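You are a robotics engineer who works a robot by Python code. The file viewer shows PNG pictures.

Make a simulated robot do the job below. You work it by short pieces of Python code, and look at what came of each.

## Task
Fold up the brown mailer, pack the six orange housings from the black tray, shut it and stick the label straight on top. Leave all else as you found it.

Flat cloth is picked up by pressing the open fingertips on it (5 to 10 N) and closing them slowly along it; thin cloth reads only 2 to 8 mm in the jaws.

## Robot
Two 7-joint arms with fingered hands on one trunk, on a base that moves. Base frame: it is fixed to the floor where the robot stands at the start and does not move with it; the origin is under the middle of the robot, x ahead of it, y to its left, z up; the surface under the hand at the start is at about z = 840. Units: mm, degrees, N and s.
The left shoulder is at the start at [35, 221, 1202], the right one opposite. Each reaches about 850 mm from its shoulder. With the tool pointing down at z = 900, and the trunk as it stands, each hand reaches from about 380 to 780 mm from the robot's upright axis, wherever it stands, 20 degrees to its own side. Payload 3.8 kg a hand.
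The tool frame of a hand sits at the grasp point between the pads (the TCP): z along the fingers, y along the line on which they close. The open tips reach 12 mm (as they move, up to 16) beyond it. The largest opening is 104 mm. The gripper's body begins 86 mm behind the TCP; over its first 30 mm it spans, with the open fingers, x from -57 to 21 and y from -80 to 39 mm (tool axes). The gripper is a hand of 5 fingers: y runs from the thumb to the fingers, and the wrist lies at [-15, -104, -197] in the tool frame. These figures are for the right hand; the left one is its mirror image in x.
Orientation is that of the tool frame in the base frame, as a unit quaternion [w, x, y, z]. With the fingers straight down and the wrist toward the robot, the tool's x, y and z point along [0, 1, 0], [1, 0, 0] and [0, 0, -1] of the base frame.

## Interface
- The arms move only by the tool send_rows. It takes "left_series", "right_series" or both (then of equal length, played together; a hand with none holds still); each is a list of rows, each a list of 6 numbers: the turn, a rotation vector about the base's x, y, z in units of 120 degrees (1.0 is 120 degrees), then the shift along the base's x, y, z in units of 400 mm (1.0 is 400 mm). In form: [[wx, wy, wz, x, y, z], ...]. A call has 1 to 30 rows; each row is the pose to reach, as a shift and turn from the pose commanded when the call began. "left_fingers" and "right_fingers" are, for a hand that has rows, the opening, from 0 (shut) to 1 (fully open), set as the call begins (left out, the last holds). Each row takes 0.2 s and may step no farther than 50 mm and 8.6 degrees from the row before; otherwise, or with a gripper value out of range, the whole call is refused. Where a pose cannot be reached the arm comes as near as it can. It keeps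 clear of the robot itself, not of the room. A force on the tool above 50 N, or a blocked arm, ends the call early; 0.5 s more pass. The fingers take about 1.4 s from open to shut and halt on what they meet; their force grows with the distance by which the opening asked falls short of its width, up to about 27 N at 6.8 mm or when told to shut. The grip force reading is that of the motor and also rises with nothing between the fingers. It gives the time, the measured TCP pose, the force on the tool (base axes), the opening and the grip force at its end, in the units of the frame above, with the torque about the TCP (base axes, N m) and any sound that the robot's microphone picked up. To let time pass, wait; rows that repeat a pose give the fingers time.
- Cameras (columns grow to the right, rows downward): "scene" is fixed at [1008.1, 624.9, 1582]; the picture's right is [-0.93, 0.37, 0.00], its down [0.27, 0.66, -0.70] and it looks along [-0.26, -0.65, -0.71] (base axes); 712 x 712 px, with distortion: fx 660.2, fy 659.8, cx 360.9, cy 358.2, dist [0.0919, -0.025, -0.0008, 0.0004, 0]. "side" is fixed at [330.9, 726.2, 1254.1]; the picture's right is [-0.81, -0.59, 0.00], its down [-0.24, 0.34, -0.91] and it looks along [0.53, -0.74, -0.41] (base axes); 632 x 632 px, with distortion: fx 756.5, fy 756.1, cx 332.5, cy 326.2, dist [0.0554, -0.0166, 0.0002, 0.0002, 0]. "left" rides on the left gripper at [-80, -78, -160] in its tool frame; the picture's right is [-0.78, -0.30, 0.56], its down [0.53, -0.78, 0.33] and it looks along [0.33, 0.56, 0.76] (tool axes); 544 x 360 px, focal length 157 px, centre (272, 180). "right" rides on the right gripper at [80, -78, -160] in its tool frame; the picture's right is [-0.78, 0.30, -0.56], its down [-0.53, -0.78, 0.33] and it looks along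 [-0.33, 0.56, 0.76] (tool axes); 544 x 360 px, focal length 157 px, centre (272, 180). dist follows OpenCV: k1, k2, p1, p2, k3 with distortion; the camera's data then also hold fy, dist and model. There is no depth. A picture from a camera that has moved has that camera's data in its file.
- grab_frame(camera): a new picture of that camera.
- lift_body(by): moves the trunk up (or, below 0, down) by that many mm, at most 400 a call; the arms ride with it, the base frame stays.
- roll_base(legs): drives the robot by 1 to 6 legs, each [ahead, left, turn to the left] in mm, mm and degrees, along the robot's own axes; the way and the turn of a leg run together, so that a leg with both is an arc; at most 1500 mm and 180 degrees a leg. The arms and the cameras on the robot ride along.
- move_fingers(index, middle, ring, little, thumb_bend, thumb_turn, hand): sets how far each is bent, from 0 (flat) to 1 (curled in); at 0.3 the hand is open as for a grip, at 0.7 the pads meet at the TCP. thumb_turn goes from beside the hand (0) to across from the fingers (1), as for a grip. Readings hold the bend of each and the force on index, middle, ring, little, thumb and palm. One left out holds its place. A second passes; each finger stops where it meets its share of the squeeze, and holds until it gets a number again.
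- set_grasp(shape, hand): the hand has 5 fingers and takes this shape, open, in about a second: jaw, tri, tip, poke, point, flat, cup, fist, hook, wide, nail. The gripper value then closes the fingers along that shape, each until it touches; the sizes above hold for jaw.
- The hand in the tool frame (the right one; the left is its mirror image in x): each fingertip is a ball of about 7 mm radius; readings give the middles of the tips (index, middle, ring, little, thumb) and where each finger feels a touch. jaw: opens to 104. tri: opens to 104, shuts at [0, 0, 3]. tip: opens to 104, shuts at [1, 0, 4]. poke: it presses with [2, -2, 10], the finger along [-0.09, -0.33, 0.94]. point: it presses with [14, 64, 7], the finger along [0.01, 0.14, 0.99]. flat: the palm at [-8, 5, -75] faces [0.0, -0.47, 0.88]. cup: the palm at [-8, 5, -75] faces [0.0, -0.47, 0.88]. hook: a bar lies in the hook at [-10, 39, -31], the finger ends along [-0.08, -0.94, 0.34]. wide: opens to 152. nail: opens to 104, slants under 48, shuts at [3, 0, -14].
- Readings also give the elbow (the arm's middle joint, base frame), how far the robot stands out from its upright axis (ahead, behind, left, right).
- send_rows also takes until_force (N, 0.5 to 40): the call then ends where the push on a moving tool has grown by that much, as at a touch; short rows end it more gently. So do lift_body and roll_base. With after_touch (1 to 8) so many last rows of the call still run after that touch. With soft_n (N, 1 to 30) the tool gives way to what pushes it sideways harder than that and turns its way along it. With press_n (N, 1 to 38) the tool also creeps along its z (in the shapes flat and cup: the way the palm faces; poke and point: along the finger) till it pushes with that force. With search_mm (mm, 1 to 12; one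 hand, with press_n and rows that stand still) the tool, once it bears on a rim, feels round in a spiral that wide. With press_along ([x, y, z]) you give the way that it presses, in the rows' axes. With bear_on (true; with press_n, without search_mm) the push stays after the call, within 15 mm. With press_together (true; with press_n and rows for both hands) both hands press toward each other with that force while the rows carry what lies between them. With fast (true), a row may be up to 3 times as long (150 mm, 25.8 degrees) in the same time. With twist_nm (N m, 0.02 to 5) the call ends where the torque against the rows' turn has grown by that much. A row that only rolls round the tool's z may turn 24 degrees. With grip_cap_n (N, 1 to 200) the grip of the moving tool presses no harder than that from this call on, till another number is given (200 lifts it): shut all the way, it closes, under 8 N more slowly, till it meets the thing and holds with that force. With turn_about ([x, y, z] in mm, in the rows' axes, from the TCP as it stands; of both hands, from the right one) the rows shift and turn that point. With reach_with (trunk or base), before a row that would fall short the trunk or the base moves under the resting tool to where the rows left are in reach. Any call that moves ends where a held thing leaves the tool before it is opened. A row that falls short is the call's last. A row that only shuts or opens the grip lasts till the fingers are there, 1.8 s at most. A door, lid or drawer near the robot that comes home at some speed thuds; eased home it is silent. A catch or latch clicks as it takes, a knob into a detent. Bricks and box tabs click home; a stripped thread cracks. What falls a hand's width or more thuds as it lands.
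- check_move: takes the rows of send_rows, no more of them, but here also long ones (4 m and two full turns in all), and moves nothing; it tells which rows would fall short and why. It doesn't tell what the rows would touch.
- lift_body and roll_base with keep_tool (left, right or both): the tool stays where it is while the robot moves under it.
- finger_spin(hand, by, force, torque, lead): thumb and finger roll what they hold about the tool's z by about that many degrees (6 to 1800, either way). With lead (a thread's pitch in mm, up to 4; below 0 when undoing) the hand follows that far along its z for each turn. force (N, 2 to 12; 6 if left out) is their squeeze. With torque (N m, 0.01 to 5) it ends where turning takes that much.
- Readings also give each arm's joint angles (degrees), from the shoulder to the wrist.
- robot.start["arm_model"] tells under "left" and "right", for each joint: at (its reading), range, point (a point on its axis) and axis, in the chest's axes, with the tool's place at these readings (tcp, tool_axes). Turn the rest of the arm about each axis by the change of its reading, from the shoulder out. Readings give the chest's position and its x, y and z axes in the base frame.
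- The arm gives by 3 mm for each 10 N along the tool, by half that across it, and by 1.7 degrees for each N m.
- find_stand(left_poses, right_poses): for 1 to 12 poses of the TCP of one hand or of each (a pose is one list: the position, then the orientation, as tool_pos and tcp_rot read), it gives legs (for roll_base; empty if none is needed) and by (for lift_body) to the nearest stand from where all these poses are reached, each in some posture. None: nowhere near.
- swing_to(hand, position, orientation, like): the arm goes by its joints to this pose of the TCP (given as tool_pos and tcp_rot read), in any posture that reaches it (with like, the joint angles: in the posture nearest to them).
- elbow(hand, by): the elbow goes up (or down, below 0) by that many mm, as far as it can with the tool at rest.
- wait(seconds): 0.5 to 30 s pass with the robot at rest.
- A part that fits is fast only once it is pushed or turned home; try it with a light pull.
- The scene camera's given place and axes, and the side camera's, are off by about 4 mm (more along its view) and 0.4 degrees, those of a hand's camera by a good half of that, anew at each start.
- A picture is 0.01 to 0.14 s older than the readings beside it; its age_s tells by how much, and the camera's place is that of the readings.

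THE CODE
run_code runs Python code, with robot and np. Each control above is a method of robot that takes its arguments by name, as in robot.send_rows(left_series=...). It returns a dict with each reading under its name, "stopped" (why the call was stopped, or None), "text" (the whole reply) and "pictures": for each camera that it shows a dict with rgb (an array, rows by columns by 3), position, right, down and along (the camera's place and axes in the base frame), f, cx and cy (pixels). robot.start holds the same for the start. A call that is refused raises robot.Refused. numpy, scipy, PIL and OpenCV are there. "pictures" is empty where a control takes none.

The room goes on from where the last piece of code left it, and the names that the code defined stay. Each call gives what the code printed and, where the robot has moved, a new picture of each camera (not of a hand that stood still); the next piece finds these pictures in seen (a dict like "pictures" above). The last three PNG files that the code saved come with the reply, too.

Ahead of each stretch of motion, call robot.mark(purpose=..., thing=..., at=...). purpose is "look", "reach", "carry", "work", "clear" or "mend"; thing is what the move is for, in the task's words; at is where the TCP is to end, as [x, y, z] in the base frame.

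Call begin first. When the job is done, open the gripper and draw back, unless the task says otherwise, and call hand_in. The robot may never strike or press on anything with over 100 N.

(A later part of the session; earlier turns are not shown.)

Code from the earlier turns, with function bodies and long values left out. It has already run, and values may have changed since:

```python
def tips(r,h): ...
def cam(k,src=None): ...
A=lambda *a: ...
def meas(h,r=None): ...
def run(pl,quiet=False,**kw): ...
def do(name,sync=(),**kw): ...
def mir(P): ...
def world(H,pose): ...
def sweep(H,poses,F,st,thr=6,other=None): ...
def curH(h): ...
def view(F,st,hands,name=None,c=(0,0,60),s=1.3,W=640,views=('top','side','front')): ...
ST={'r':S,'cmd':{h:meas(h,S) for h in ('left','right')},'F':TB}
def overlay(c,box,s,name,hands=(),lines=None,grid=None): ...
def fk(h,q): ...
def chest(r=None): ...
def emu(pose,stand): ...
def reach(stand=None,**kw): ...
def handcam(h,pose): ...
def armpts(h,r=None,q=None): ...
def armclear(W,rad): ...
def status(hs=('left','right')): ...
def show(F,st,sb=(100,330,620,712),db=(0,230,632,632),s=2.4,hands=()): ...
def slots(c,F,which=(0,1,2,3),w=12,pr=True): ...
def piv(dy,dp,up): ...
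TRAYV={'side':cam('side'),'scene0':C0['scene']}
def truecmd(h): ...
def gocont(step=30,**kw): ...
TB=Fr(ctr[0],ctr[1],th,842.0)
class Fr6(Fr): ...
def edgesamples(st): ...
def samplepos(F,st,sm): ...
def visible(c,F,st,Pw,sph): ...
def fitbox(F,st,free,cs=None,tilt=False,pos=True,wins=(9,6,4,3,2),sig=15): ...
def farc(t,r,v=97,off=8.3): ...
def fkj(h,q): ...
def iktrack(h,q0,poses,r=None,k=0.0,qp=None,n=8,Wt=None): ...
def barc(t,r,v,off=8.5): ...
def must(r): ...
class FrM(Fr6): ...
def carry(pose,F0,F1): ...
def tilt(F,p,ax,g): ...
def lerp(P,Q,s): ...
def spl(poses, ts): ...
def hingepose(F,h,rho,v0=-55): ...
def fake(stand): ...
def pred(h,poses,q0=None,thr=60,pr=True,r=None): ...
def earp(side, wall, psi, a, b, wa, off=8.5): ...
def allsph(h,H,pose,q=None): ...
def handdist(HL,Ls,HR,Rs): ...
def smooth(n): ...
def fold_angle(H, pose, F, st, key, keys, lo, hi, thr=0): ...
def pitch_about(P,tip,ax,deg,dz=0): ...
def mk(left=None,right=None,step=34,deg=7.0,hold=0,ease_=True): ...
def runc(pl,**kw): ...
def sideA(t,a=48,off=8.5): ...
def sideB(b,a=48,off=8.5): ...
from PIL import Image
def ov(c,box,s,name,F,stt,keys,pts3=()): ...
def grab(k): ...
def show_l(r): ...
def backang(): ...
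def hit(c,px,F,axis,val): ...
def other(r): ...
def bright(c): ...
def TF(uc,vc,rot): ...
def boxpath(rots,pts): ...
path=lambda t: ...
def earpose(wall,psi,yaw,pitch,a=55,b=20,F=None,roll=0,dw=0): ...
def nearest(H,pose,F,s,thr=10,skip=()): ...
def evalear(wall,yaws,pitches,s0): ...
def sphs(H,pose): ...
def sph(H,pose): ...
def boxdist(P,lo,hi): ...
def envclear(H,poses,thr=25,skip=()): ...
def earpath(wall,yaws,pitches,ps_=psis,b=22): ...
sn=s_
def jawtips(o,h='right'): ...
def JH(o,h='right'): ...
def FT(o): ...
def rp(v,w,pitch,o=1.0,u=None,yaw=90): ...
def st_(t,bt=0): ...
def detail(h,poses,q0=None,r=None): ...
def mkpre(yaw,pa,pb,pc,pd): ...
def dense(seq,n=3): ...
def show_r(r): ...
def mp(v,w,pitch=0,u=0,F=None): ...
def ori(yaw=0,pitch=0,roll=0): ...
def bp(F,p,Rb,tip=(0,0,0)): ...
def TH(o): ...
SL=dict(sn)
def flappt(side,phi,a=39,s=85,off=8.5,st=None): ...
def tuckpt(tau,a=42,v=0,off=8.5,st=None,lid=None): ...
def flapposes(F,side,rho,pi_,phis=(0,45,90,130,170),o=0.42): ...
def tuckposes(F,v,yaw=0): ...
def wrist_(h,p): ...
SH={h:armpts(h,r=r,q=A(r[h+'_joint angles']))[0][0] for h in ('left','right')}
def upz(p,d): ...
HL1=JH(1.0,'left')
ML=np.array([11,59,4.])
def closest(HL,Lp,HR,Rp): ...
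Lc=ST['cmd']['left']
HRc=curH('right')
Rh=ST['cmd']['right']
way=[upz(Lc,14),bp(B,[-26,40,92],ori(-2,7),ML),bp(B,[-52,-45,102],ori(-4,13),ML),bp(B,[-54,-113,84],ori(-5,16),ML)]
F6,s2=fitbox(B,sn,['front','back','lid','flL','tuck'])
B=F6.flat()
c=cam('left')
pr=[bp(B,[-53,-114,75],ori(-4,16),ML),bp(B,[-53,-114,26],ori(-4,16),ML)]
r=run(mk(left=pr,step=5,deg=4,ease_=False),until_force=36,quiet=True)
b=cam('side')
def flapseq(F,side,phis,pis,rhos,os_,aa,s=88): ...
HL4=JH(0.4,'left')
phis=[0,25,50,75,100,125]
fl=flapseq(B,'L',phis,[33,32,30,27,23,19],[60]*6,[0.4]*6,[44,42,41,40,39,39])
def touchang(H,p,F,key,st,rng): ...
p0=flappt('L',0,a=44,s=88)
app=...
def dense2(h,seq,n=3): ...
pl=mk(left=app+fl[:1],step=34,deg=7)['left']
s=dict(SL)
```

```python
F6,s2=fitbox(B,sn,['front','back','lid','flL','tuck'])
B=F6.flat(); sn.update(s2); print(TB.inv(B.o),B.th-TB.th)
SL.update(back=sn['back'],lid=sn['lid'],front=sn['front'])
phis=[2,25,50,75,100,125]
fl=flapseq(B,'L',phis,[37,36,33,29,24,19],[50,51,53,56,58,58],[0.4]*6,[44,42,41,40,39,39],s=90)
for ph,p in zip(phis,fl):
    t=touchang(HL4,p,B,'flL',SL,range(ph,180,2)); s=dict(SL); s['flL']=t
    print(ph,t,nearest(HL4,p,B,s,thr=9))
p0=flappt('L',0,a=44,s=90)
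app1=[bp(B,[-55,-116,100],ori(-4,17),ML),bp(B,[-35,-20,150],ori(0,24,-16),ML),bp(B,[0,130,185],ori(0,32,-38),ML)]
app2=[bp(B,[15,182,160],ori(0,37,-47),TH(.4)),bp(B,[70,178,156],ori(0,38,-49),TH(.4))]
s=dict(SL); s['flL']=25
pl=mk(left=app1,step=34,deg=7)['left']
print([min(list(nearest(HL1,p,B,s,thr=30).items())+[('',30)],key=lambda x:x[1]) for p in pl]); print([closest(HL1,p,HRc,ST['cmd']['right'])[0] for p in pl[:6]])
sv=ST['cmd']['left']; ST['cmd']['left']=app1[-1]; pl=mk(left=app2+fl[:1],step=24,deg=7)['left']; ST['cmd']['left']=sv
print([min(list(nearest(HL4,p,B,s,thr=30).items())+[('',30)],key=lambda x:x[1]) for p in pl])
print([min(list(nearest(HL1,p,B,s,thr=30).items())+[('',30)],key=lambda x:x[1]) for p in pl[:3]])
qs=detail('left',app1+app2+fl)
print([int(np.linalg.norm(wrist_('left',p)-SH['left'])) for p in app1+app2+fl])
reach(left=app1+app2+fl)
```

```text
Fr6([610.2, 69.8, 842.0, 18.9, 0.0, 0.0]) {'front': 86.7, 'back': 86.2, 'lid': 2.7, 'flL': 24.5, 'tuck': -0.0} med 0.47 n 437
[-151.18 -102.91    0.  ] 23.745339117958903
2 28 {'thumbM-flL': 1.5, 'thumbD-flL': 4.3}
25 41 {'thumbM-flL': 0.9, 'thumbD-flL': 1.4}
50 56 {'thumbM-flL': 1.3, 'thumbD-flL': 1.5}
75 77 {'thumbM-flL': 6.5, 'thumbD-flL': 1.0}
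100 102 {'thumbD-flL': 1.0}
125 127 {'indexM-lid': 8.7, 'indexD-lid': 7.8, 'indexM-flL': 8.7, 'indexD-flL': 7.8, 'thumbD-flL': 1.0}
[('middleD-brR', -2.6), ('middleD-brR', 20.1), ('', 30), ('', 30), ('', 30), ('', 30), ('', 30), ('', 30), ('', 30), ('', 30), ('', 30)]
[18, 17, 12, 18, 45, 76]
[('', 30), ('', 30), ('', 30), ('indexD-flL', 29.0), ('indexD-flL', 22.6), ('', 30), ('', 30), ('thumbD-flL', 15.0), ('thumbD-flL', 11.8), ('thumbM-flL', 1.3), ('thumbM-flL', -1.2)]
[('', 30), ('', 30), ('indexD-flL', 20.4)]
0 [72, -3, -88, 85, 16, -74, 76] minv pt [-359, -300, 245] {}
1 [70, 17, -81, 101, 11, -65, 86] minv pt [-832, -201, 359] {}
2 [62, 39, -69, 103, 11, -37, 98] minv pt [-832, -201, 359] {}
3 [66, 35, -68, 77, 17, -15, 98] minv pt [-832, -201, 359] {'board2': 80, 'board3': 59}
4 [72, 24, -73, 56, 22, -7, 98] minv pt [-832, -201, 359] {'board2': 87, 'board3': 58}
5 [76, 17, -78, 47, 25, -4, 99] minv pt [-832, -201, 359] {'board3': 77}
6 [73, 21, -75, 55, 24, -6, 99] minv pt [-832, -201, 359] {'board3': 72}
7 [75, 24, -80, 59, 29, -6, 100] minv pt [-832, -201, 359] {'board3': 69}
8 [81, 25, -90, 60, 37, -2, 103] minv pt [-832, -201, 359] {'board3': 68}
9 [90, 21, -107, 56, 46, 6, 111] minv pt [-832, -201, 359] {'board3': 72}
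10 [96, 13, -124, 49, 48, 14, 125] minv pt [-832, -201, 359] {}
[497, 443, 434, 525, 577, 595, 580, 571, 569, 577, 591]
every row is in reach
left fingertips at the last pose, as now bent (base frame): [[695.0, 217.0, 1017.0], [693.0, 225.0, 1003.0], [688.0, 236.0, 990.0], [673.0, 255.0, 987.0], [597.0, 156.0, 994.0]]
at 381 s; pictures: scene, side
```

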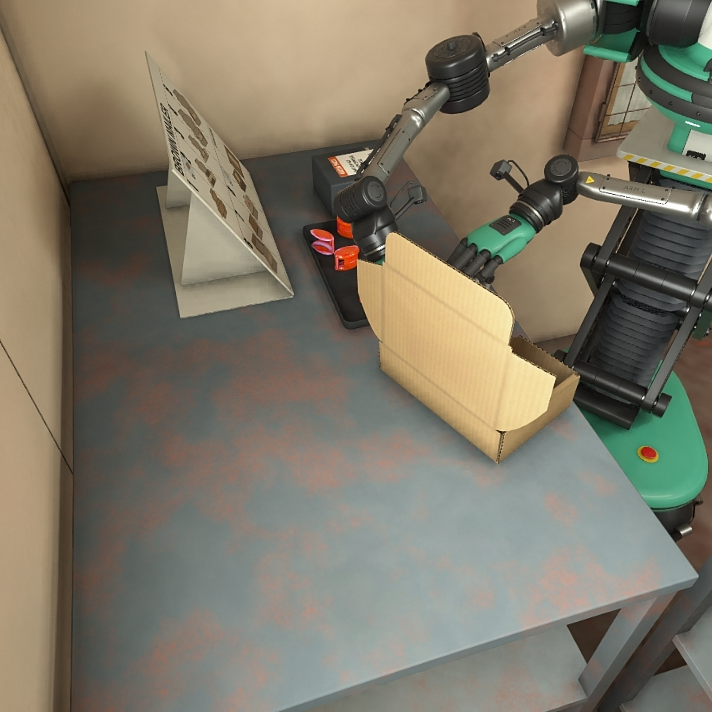

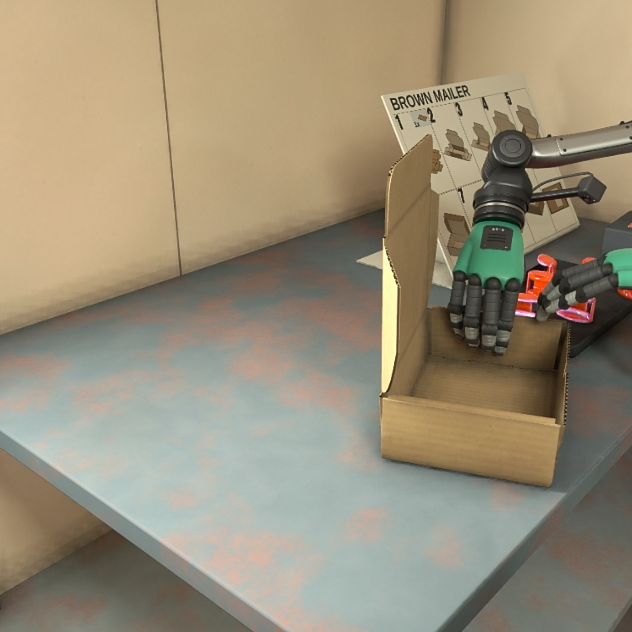

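```python
app1=[bp(B,[-58,-117,100],ori(-4,17),ML),bp(B,[-48,-20,150],ori(0,24,-16),ML),bp(B,[0,130,185],ori(0,32,-38),ML)]
Rh=upz(ST['cmd']['right'],-9)
robot.mark(purpose='reach',thing='brown mailer, left lid flap',at=fl[0][0].round().tolist())
r=must(runc(mk(left=app1,right=[ST['cmd']['right'],Rh,Rh],step=[20,34,34],deg=7),quiet=True))
show_r(r)
F6,s2=fitbox(B,sn,['front','back','lid','flL','tuck'])
B=F6.flat(); sn.update(s2); print(TB.inv(B.o),B.th-TB.th)
b=cam('side'); ov(b,(360,120,632,500),3,'b.png',B,sn,['brR','inR','brL','outL','lid','flL'])
c=cam('left'); Image.fromarray(bright(c)).resize((1088,720)).save('c.png')
```

```text
None F [-3.4, -2.3, 16.6] ff [13.2, 8.0, 1.9, 0.7, 25.5, 0.0] gap 10.8 LF [-0.3, 0.1, -0.5] []
[[-10.0, -105.8, 22.2], [8.3, -106.7, 24.9], [23.6, -107.4, 28.3], [-4.4, -125.7, 22.5]]
Fr6([617.5, 74.3, 842.0, 15.8, 0.0, 0.0]) {'front': 87.1, 'back': 86.4, 'lid': 2.3, 'flL': 25.4, 'tuck': 0.5} med 0.47 n 454
[-144.32  -97.83    0.  ] 20.64926878730527
at 387 s; pictures: scene, left, side, b.png, c.png
```

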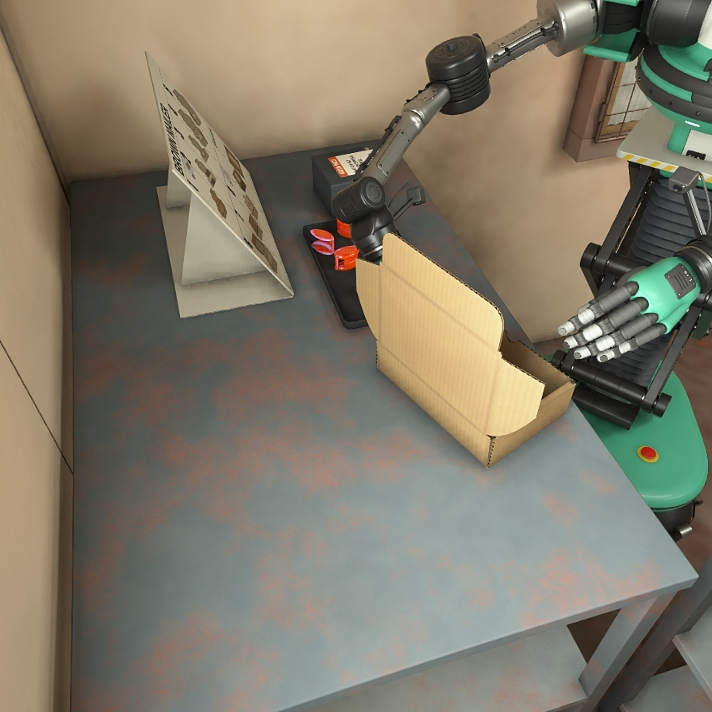

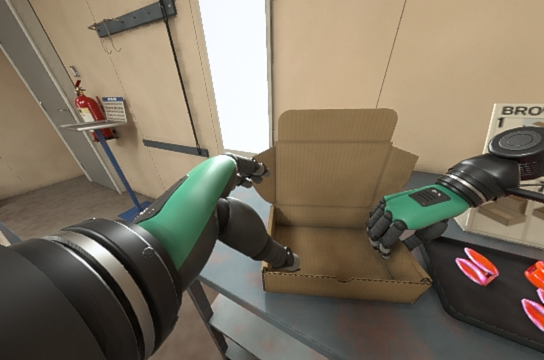

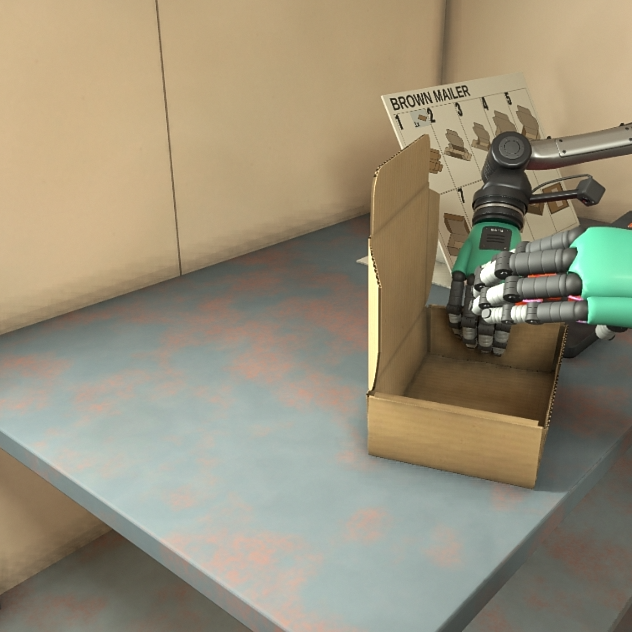

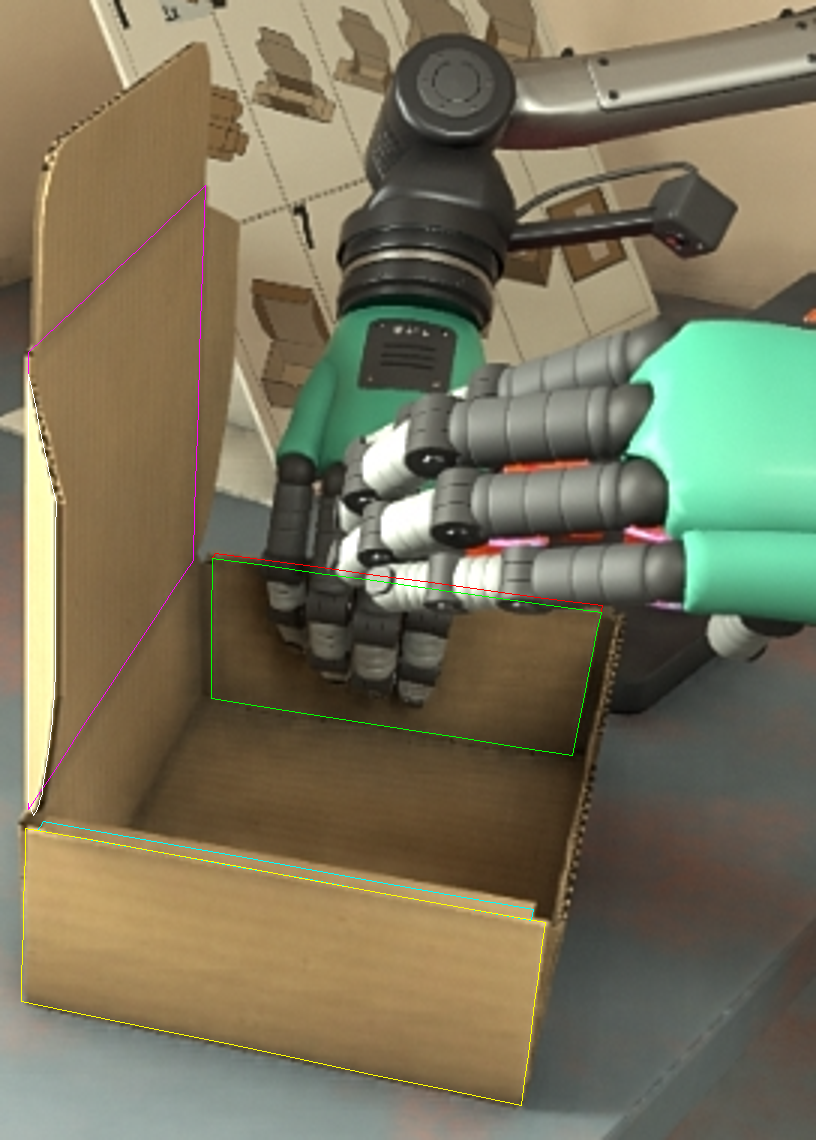

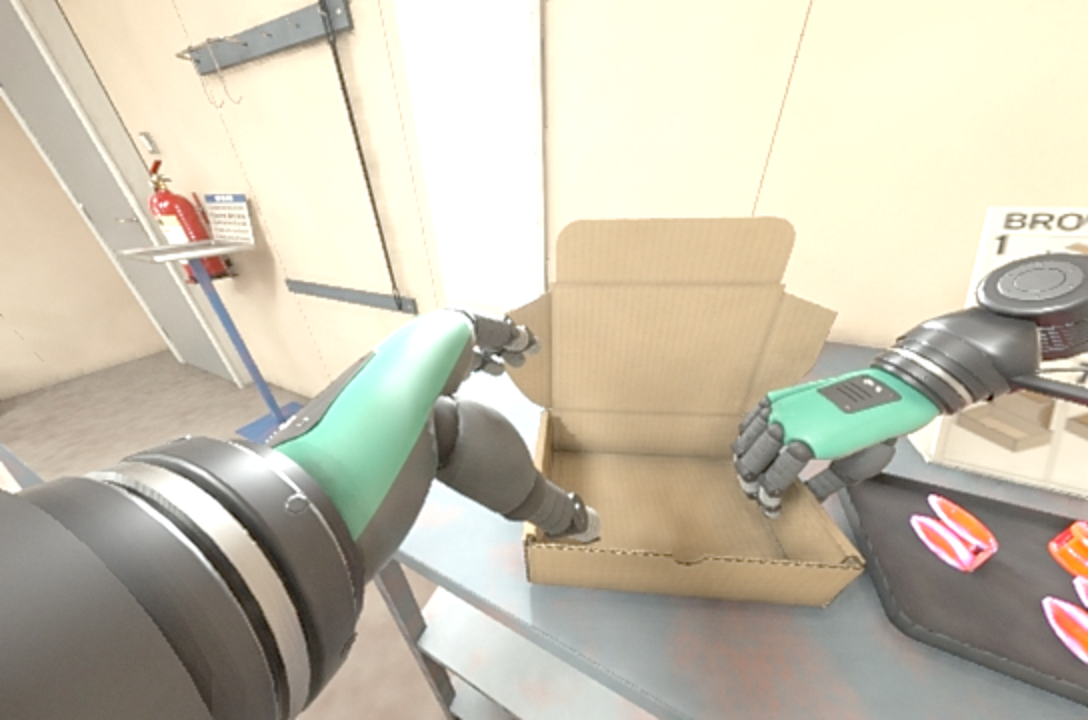

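```python
TRAYV['l3']=c
F6,s2=fitbox(B,sn,['front','back','lid','flL','tuck'])
B=F6.flat(); sn.update(s2); print(TB.inv(B.o),B.th-TB.th)
SL.update(back=sn['back'],lid=sn['lid'],front=sn['front'])
def buildL():
    fl=flapseq(B,'L',phis,[40,38,34,30,25,21],[47,49,52,55,56,56],[0.4]*6,[44,42,41,40,39,39],s=90)
    app2=[bp(B,[12,182,162],ori(0,38,-45),TH(.4)),bp(B,[66,178,157],ori(0,41,-46),TH(.4))]
    return fl,app2
fl,app2=buildL()
s=dict(SL); s['flL']=25
pl=mk(left=app2+fl[:1],step=24,deg=7)['left']
print([min(list(nearest(HL4,p,B,s,thr=30).items())+[('',30)],key=lambda x:x[1]) for p in pl])
for ph,p in zip(phis,fl):
    t=touchang(HL4,p,B,'flL',SL,range(ph,180,2)); s=dict(SL); s['flL']=t
    print(ph,t,nearest(HL4,p,B,s,thr=9))
qs=detail('left',app2+fl)
print([int(np.linalg.norm(wrist_('left',p)-SH['left'])) for p in app2+fl])
reach(left=app2+fl)
```

```text
Fr6([617.6, 74.5, 842.0, 15.8, 0.0, 0.0]) {'front': 87.0, 'back': 86.1, 'lid': 2.6, 'flL': 25.4, 'tuck': 0.5} med 0.41 n 451
[-144.18  -97.6     0.  ] 20.62313248908861
[('', 30), ('', 30), ('', 30), ('', 30), ('', 30), ('indexD-flL', 26.8), ('', 30), ('thumbD-flL', 28.9), ('thumbD-flL', 14.6), ('thumbD-flL', 8.5), ('thumbM-flL', -0.9), ('thumbM-flL', -2.7)]
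2 30 {'thumbM-flL': 1.1, 'thumbD-flL': 5.0}
25 41 {'thumbM-flL': 0.1, 'thumbD-flL': 0.6}
50 56 {'thumbM-flL': 1.0, 'thumbD-flL': 1.2}
75 77 {'thumbM-flL': 6.1, 'thumbD-flL': 1.0}
100 102 {'thumbD-flL': 1.0}
125 127 {'indexM-lid': 8.0, 'indexD-lid': 6.9, 'indexM-flL': 8.0, 'indexD-flL': 6.9, 'thumbD-flL': 1.0}
0 [71, 33, -74, 70, 24, -10, 93] minv pt [-832, -202, 359] {'board2': 80, 'board3': 50}
1 [74, 20, -74, 49, 23, -3, 93] minv pt [-832, -202, 359] {'board3': 61}
2 [79, 10, -83, 35, 28, 3, 97] minv pt [-832, -202, 359] {'board3': 89}
3 [78, 16, -83, 44, 29, 0, 98] minv pt [-832, -202, 359] {'board3': 77}
4 [82, 19, -93, 49, 35, 2, 104] minv pt [-832, -202, 359] {'board3': 69}
5 [87, 19, -103, 50, 39, 6, 111] minv pt [-832, -202, 359] {'board3': 69}
6 [93, 14, -116, 46, 41, 13, 122] minv pt [-832, -202, 359] {'board3': 81}
7 [95, 8, -126, 39, 40, 19, 133] minv pt [-832, -202, 359] {}
[543, 590, 611, 598, 591, 589, 596, 606]
every row is in reach
left fingertips at the last pose, as now bent (base frame): [[709.0, 218.0, 1020.0], [708.0, 227.0, 1005.0], [703.0, 239.0, 993.0], [689.0, 258.0, 990.0], [610.0, 160.0, 993.0]]
at 390 s; pictures: scene, side
```

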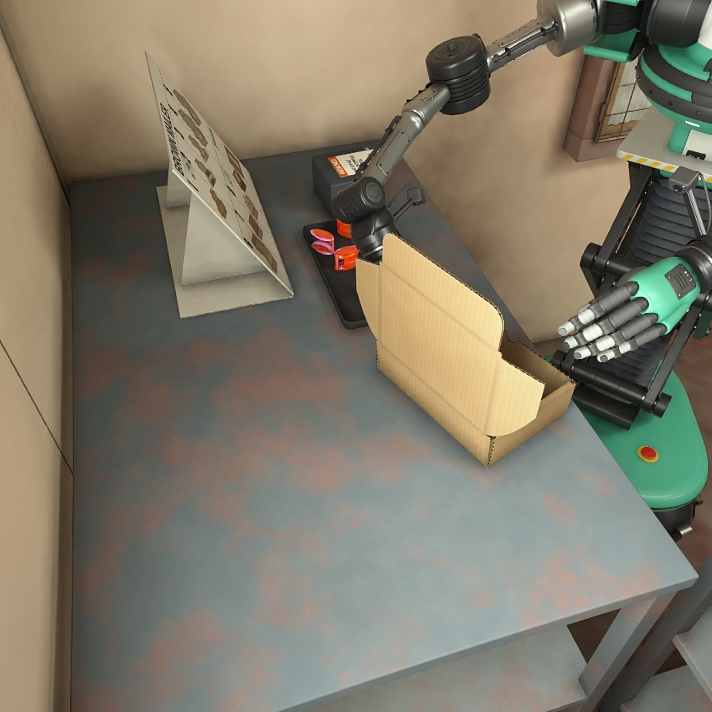

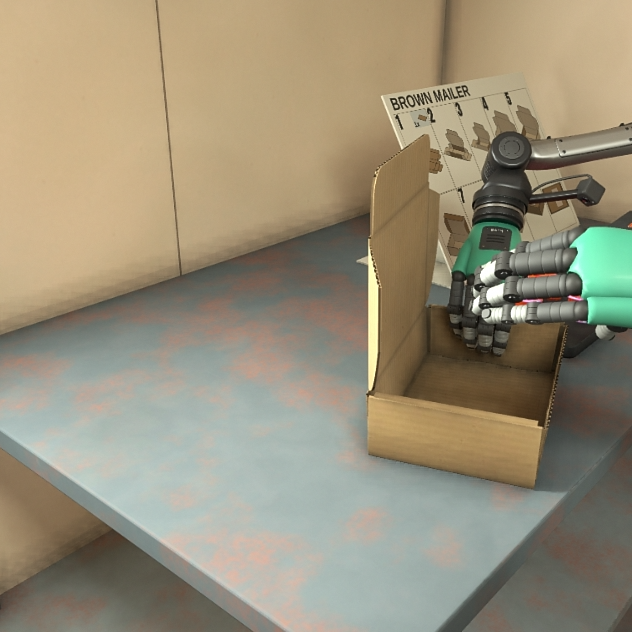

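```python
robot.mark(purpose='work',thing='brown mailer, left lid flap',at=fl[-1][0].round().tolist())
r=runc(mk(left=app2+fl,step=[26,22,14,12,12,12,12,12],deg=5),left_fingers=0.4,quiet=True)
show_l(r); print(r['right_force'],r['left_touch'])
s=dict(sn); s['flL']=125
F6,s2=fitbox(B,s,['front','back','lid','flL','tuck'])
B2=F6.flat(); print(TB.inv(B2.o),B2.th-TB.th)
a,b=show(B2,s2,sb=(330,170,650,500),db=(300,130,632,500),s=2.5)
c=cam('left'); ov(c,(190,80,400,280),4,'c.png',B2,s2,['flL','lid'])
```

```text
None F [-0.4, 2.9, 0.5] ff [0.1, 0.0, 0.1, 0.0, 1.8, 0.0] gap 42.7 []
[[100.5, 104.9, 172.8], [99.1, 114.5, 158.7], [100.1, 126.2, 148.2], [43.5, 91.4, 157.5]]
[-1.5, -5.6, 16.5] [None, None, None, None, [-3.6, -35.1, 11.0]]
Fr6([619.4, 70.4, 842.0, 15.8, 0.0, 0.0]) {'front': 87.9, 'back': 86.7, 'lid': 3.2, 'flL': 118.5, 'tuck': 2.7} med 0.54 n 274
[-142.13 -101.52    0.  ] 20.636521034701758
at 394 s; pictures: scene, left, side, a.png, b.png, c.png
```

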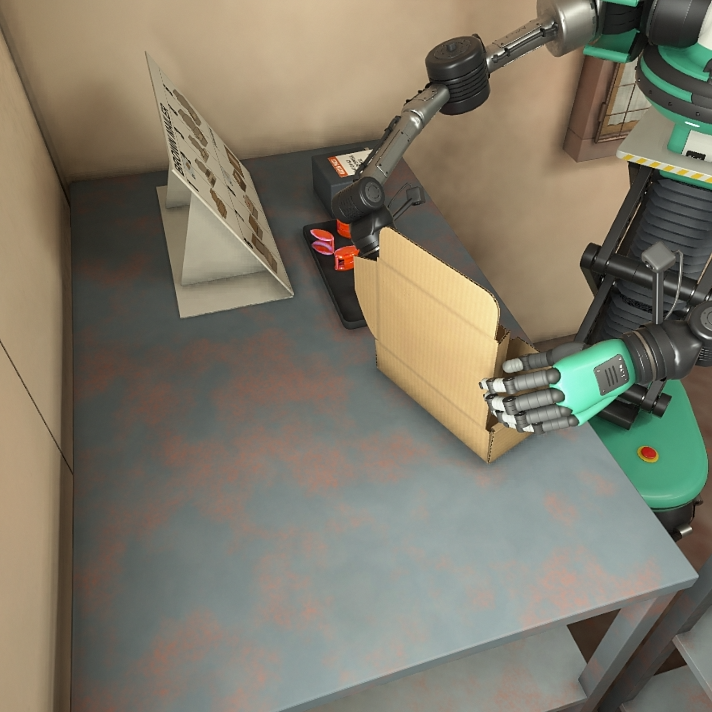

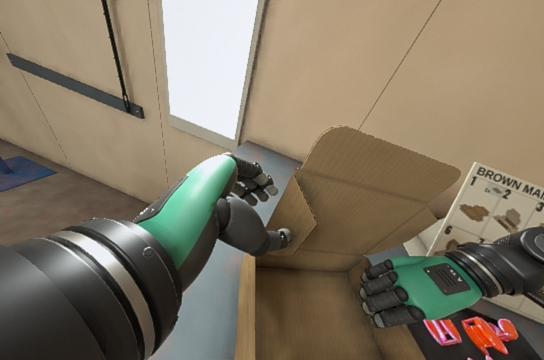

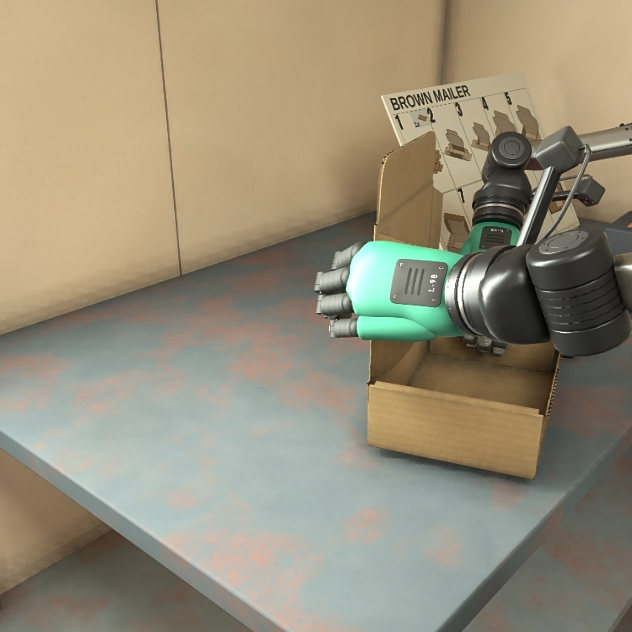

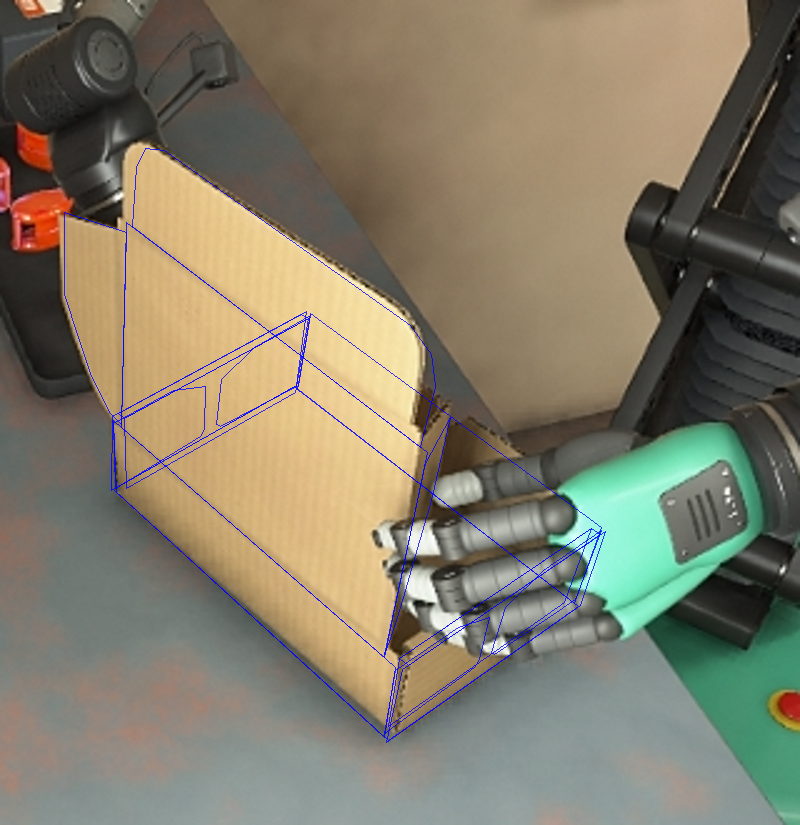

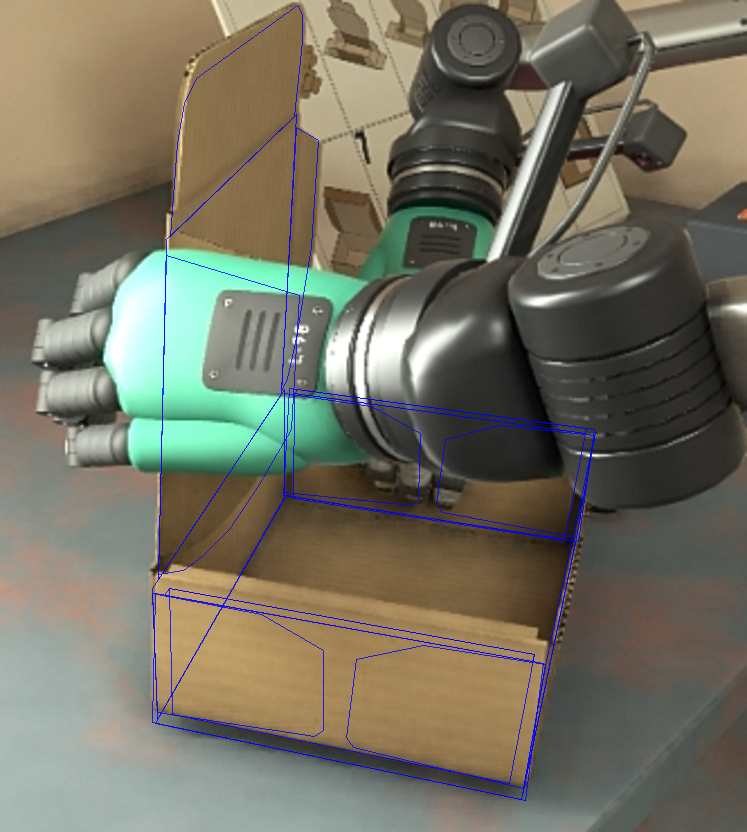

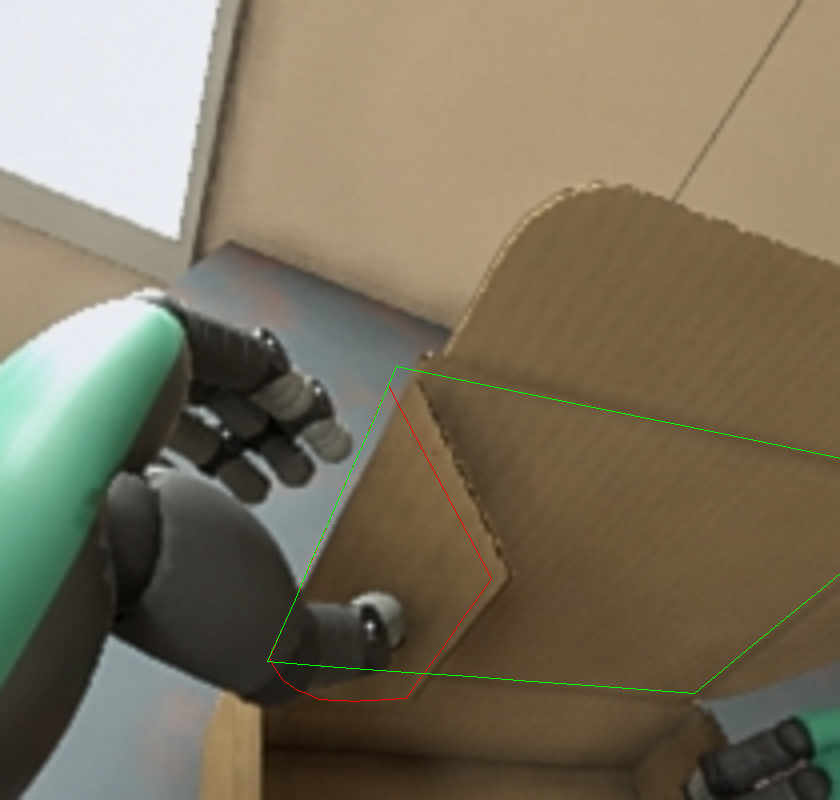

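```python
s=dict(sn); s['flL']=112
F6,s2=fitbox(B,s,['lid','flL'],tilt=True,wins=(14,9,6,4,3,2))
print(np.round([F6.inv(p) for p in tips(ST['r'],'left')],1).tolist()); print(np.round([F6.inv(p) for p in tips(ST['r'],'right')],1).tolist())
print(np.round([B.inv(F6.p(p)) for p in ([0,120,0],[0,-120,0],[78,107.5,155],[-78,120,0],[78,120,0])],1).tolist())
a,b=show(F6,s2,sb=(330,170,650,500),db=(300,130,632,500),s=2.5)
c=cam('left'); ov(c,(190,80,400,280),4,'c.png',F6,s2,['flL','lid'])
```

```text
Fr6([618.0, 74.2, 846.6, 15.7, 0.1, 2.8]) {'lid': 3.8, 'flL': 114.5} med 0.33 n 327
[[99.9, 113.4, 163.0], [98.6, 122.3, 148.5], [99.6, 133.4, 137.3], [96.8, 152.2, 130.0], [43.0, 99.1, 148.3]]
[[-12.3, -107.8, 22.6], [5.1, -107.0, 24.1], [20.6, -106.5, 25.8], [36.7, -104.7, 37.9], [-5.6, -125.5, 25.3]]
[[0.4, 119.5, 10.4], [0.2, -120.2, -1.2], [78.5, 99.4, 164.6], [-77.6, 119.6, 10.5], [78.4, 119.4, 10.3]]
at 394 s; pictures: a.png, b.png, c.png
```

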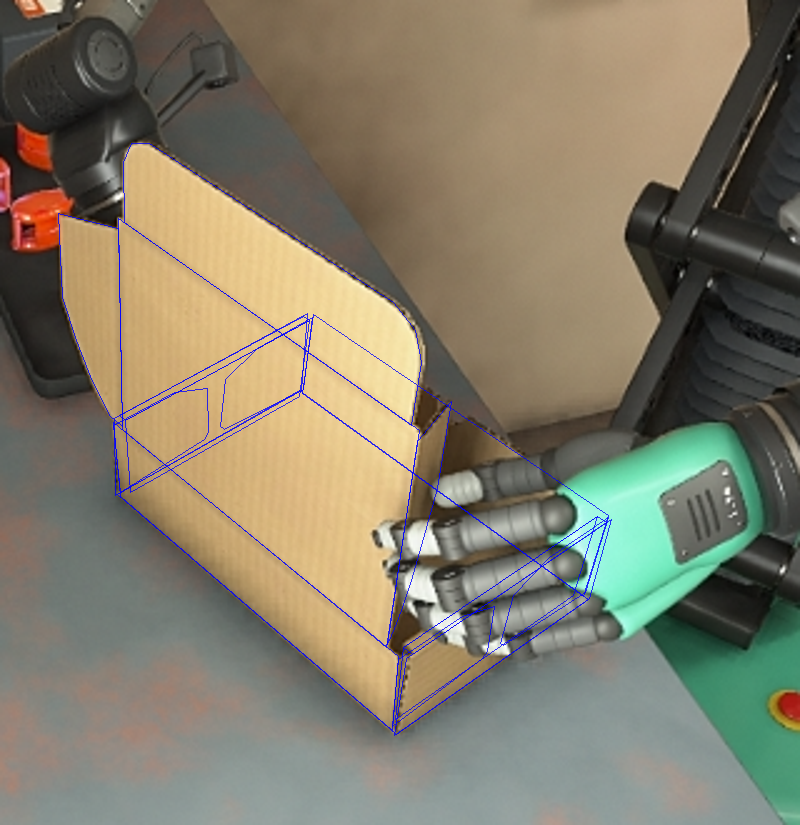

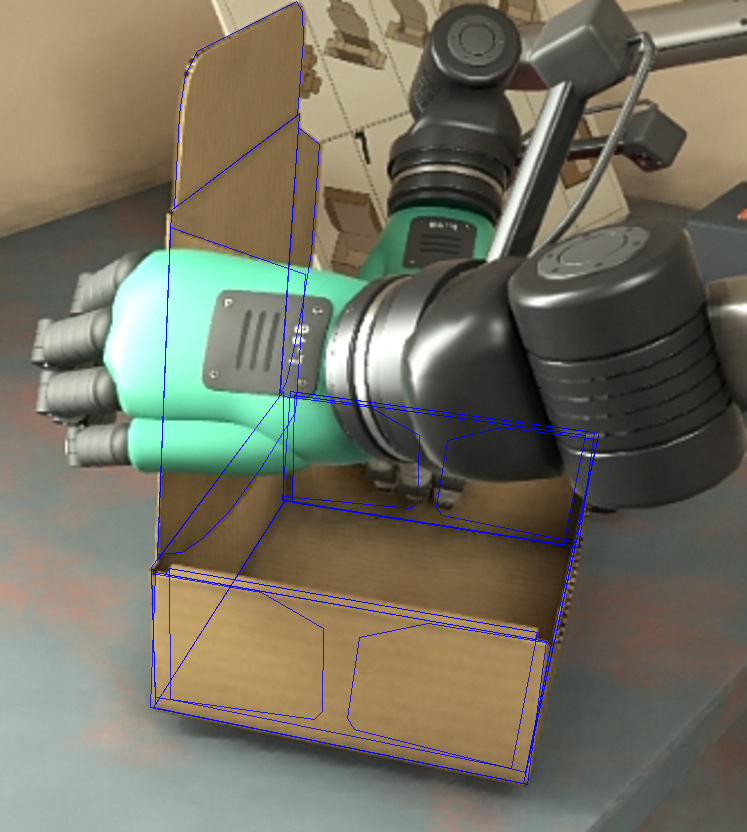

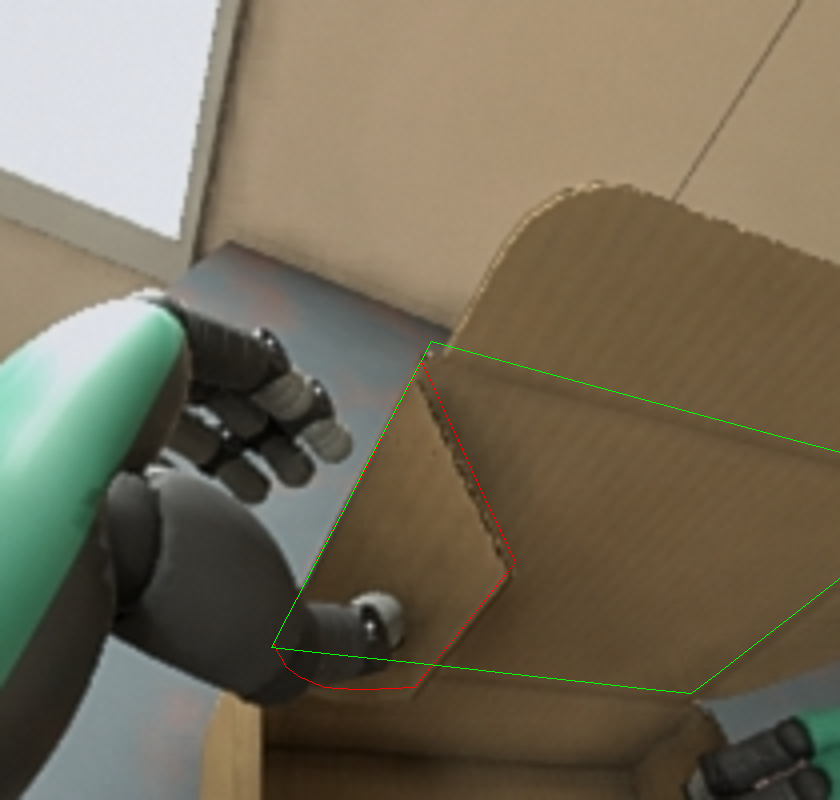

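```python
print(np.round([B.inv(p) for p in tips(ST['r'],'left')],1).tolist())
MTL=np.array([1.5,0,3.5])
k1=bp(B,[47,75,148],ori(0,19,-57),TH(.4)); k2=bp(B,[76,69,146],ori(0,20,-55),MTL)
print([int(np.linalg.norm(wrist_('left',p)-SH['left'])) for p in (k1,k2)])
for p,H in ((k1,HL4),(k2,JH(0.03,'left'))):
    print(np.round([B.inv(p[0]+p[1]@t) for t in jawtips(0.4 if H is HL4 else 0.03,'left')],1).tolist())
s=dict(s2); s['flL']=172; print(nearest(JH(0.03,'left'),k2,B,s,thr=10))
reach(left=[k1,k2])
```

```text
[[100.5, 104.9, 172.8], [99.1, 114.5, 158.7], [100.1, 126.2, 148.2], [97.3, 145.2, 141.8], [43.5, 91.4, 157.5]]
[613, 610]
[[100.8, 86.4, 162.6], [101.0, 95.3, 148.1], [100.6, 107.7, 136.6], [95.8, 127.6, 131.6], [47.0, 75.0, 148.0]]
[[84.2, 66.7, 153.6], [84.2, 76.5, 139.6], [83.8, 89.0, 128.8], [81.3, 107.5, 123.5], [66.8, 65.9, 145.6]]
{'indexP-lid': -7.2, 'indexM-lid': -8.8, 'indexD-lid': -7.8, 'middleP-lid': -5.9, 'middleM-lid': -8.9, 'middleD-lid': -7.0, 'ringP-lid': 9.0, 'ringM-lid': -0.9, 'ringD-lid': -5.0, 'littleM-lid': 4.2, 'littleD-lid': -7.4, 'thumbD-lid': 5.1, 'indexP-flL': -8.3, 'indexM-flL': -9.1, 'indexD-flL': -4.2, 'middleP-flL': -5.9, 'middleM-flL': -9.0, 'middleD-flL': -4.8, 'ringP-flL': 9.0, 'ringM-flL': -0.9, 'ringD-flL': -2.4, 'littleM-flL': 4.2, 'littleD-flL': -7.4, 'thumbD-flL': -0.8}
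every row is in reach
left fingertips at the last pose, as now bent (base frame): [[696.0, 171.0, 999.0], [694.0, 180.0, 985.0], [690.0, 192.0, 975.0], [683.0, 210.0, 968.0], [646.0, 145.0, 984.0]]
at 394 s; pictures: scene, side
```

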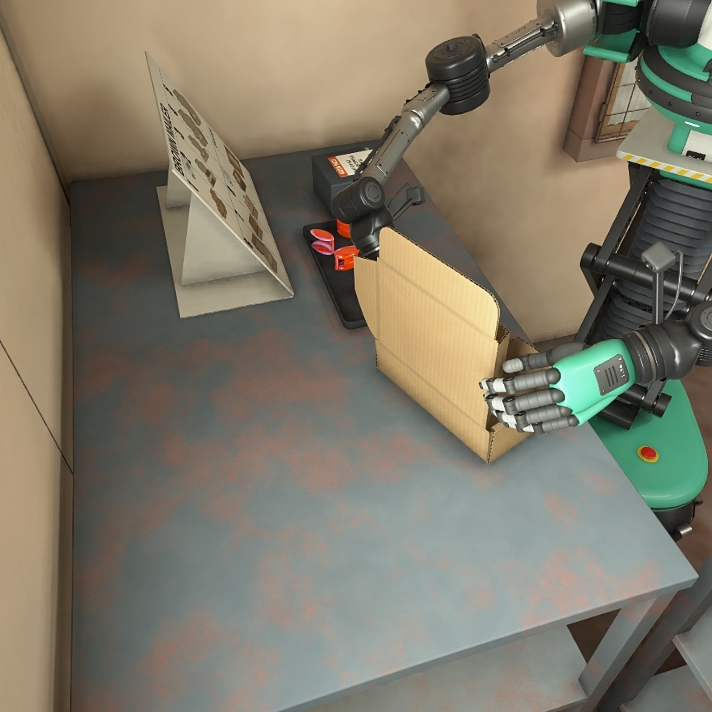

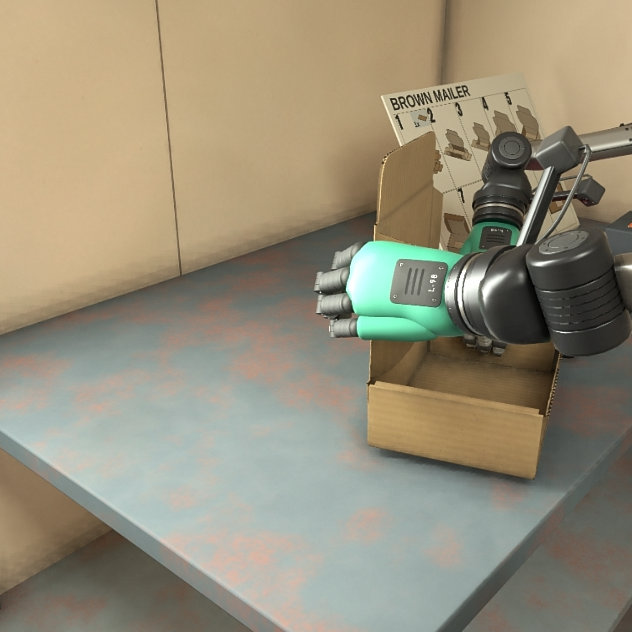

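```python
r=must(runc(mk(left=[k1],step=9,deg=4),quiet=True)); show_l(r)
r=runc(mk(left=[k2],step=8,deg=4,ease_=False,hold=4),left_fingers=0.0,grip_cap_n=13,quiet=True); show_l(r); other(r); print(r['right_force'])
s=dict(sn); s['flL']=170
F6,s2=fitbox(B,s,['lid'],tilt=True,wins=(14,9,6,4,3,2))
print(np.round([F6.inv(p) for p in tips(ST['r'],'left')],1).tolist())
c=cam('left'); ov(c,(190,80,400,280),4,'c.png',F6,s2,['flL','lid'])
c=cam('right'); ov(c,(250,20,500,220),4,'d.png',F6,s2,['flL','lid'])
```

```text
None F [-1.4, 1.5, 0.2] ff [0.0, 0.1, 0.0, 0.0, 1.6, 0.0] gap 41.8 []
[[101.6, 87.4, 162.2], [100.3, 96.7, 147.9], [101.4, 108.0, 137.0], [47.8, 76.0, 148.6]]
None F [1.3, 1.5, 0.1] ff [0.3, 2.2, 0.9, 0.5, 2.1, 0.1] gap 21.6 []
[[87.1, 68.0, 156.2], [86.9, 77.4, 141.0], [89.0, 89.9, 129.8], [64.2, 66.3, 146.5]]
['clock: 397.2']
[-1.4, -4.0, 16.8]
Fr6([618.7, 75.3, 842.0, 15.5, -0.3, 1.1]) {'lid': 5.0} med 0.44 n 326
[[86.4, 70.9, 154.3], [86.1, 80.0, 139.0], [88.0, 92.4, 127.5], [83.4, 110.6, 121.4], [63.4, 68.9, 144.8]]
at 397 s; pictures: scene, left, side, c.png, d.png
```

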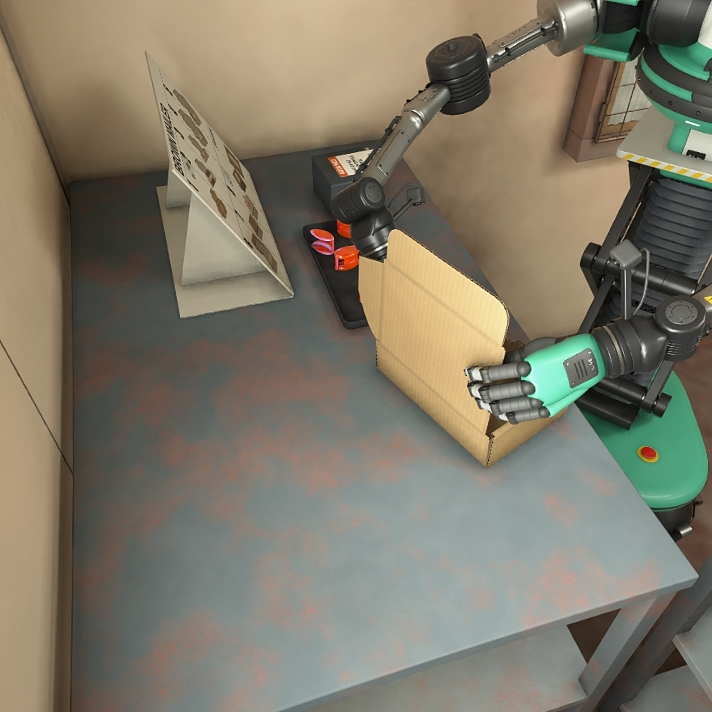

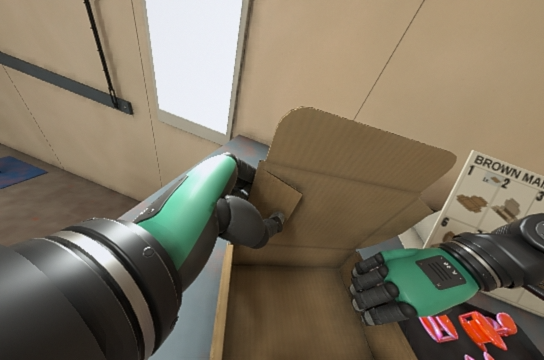

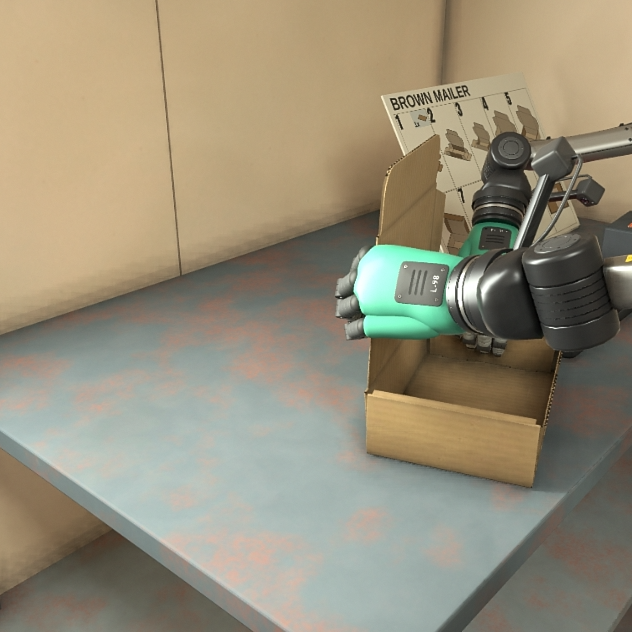

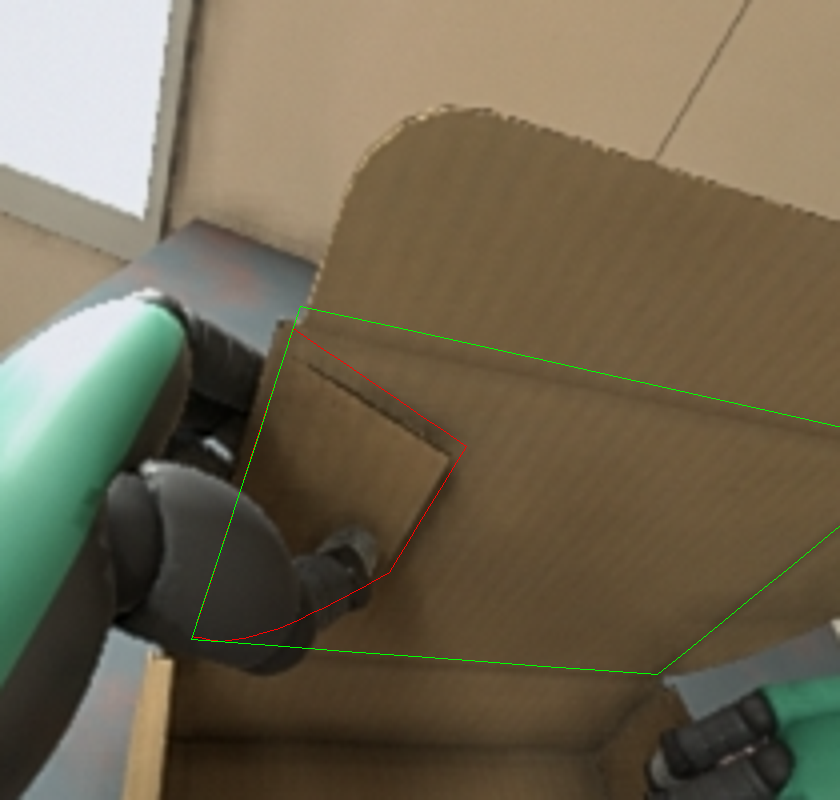

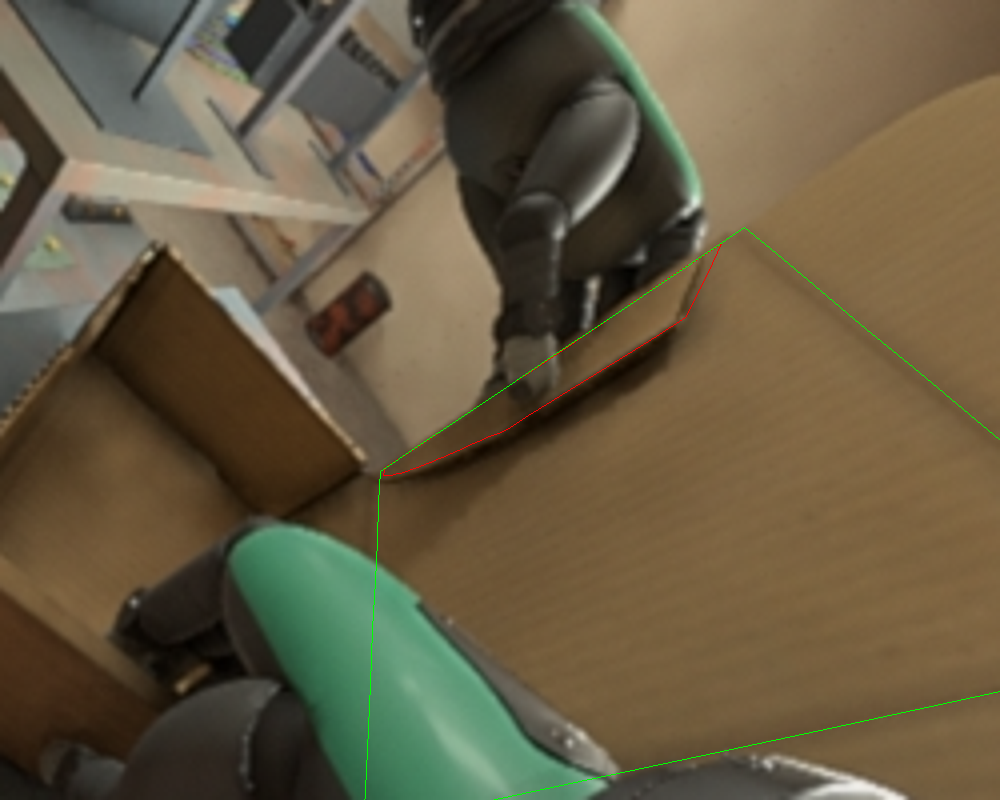

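```python
r=do('wait',seconds=0.5); show_l(r); print(r['left_touch'],r['left_finger_force'])
c=cam('right'); ov(c,(320,50,460,170),7,'d.png',F6,s2,[])
```

```text
None F [0.9, 2.1, 0.9] ff [2.5, 4.8, 1.5, 0.1, 7.0, 0.1] gap 10.0 []
[[84.2, 67.5, 156.4], [85.1, 77.1, 142.3], [86.1, 91.5, 132.2], [65.5, 66.9, 148.6]]
[[-5.8, 4.3, 0.5], [10.6, 5.0, 2.5], [26.8, 6.8, -1.6], None, [-0.6, -5.3, 4.2]] 13.5
at 398 s; pictures: scene, left, side, d.png
```

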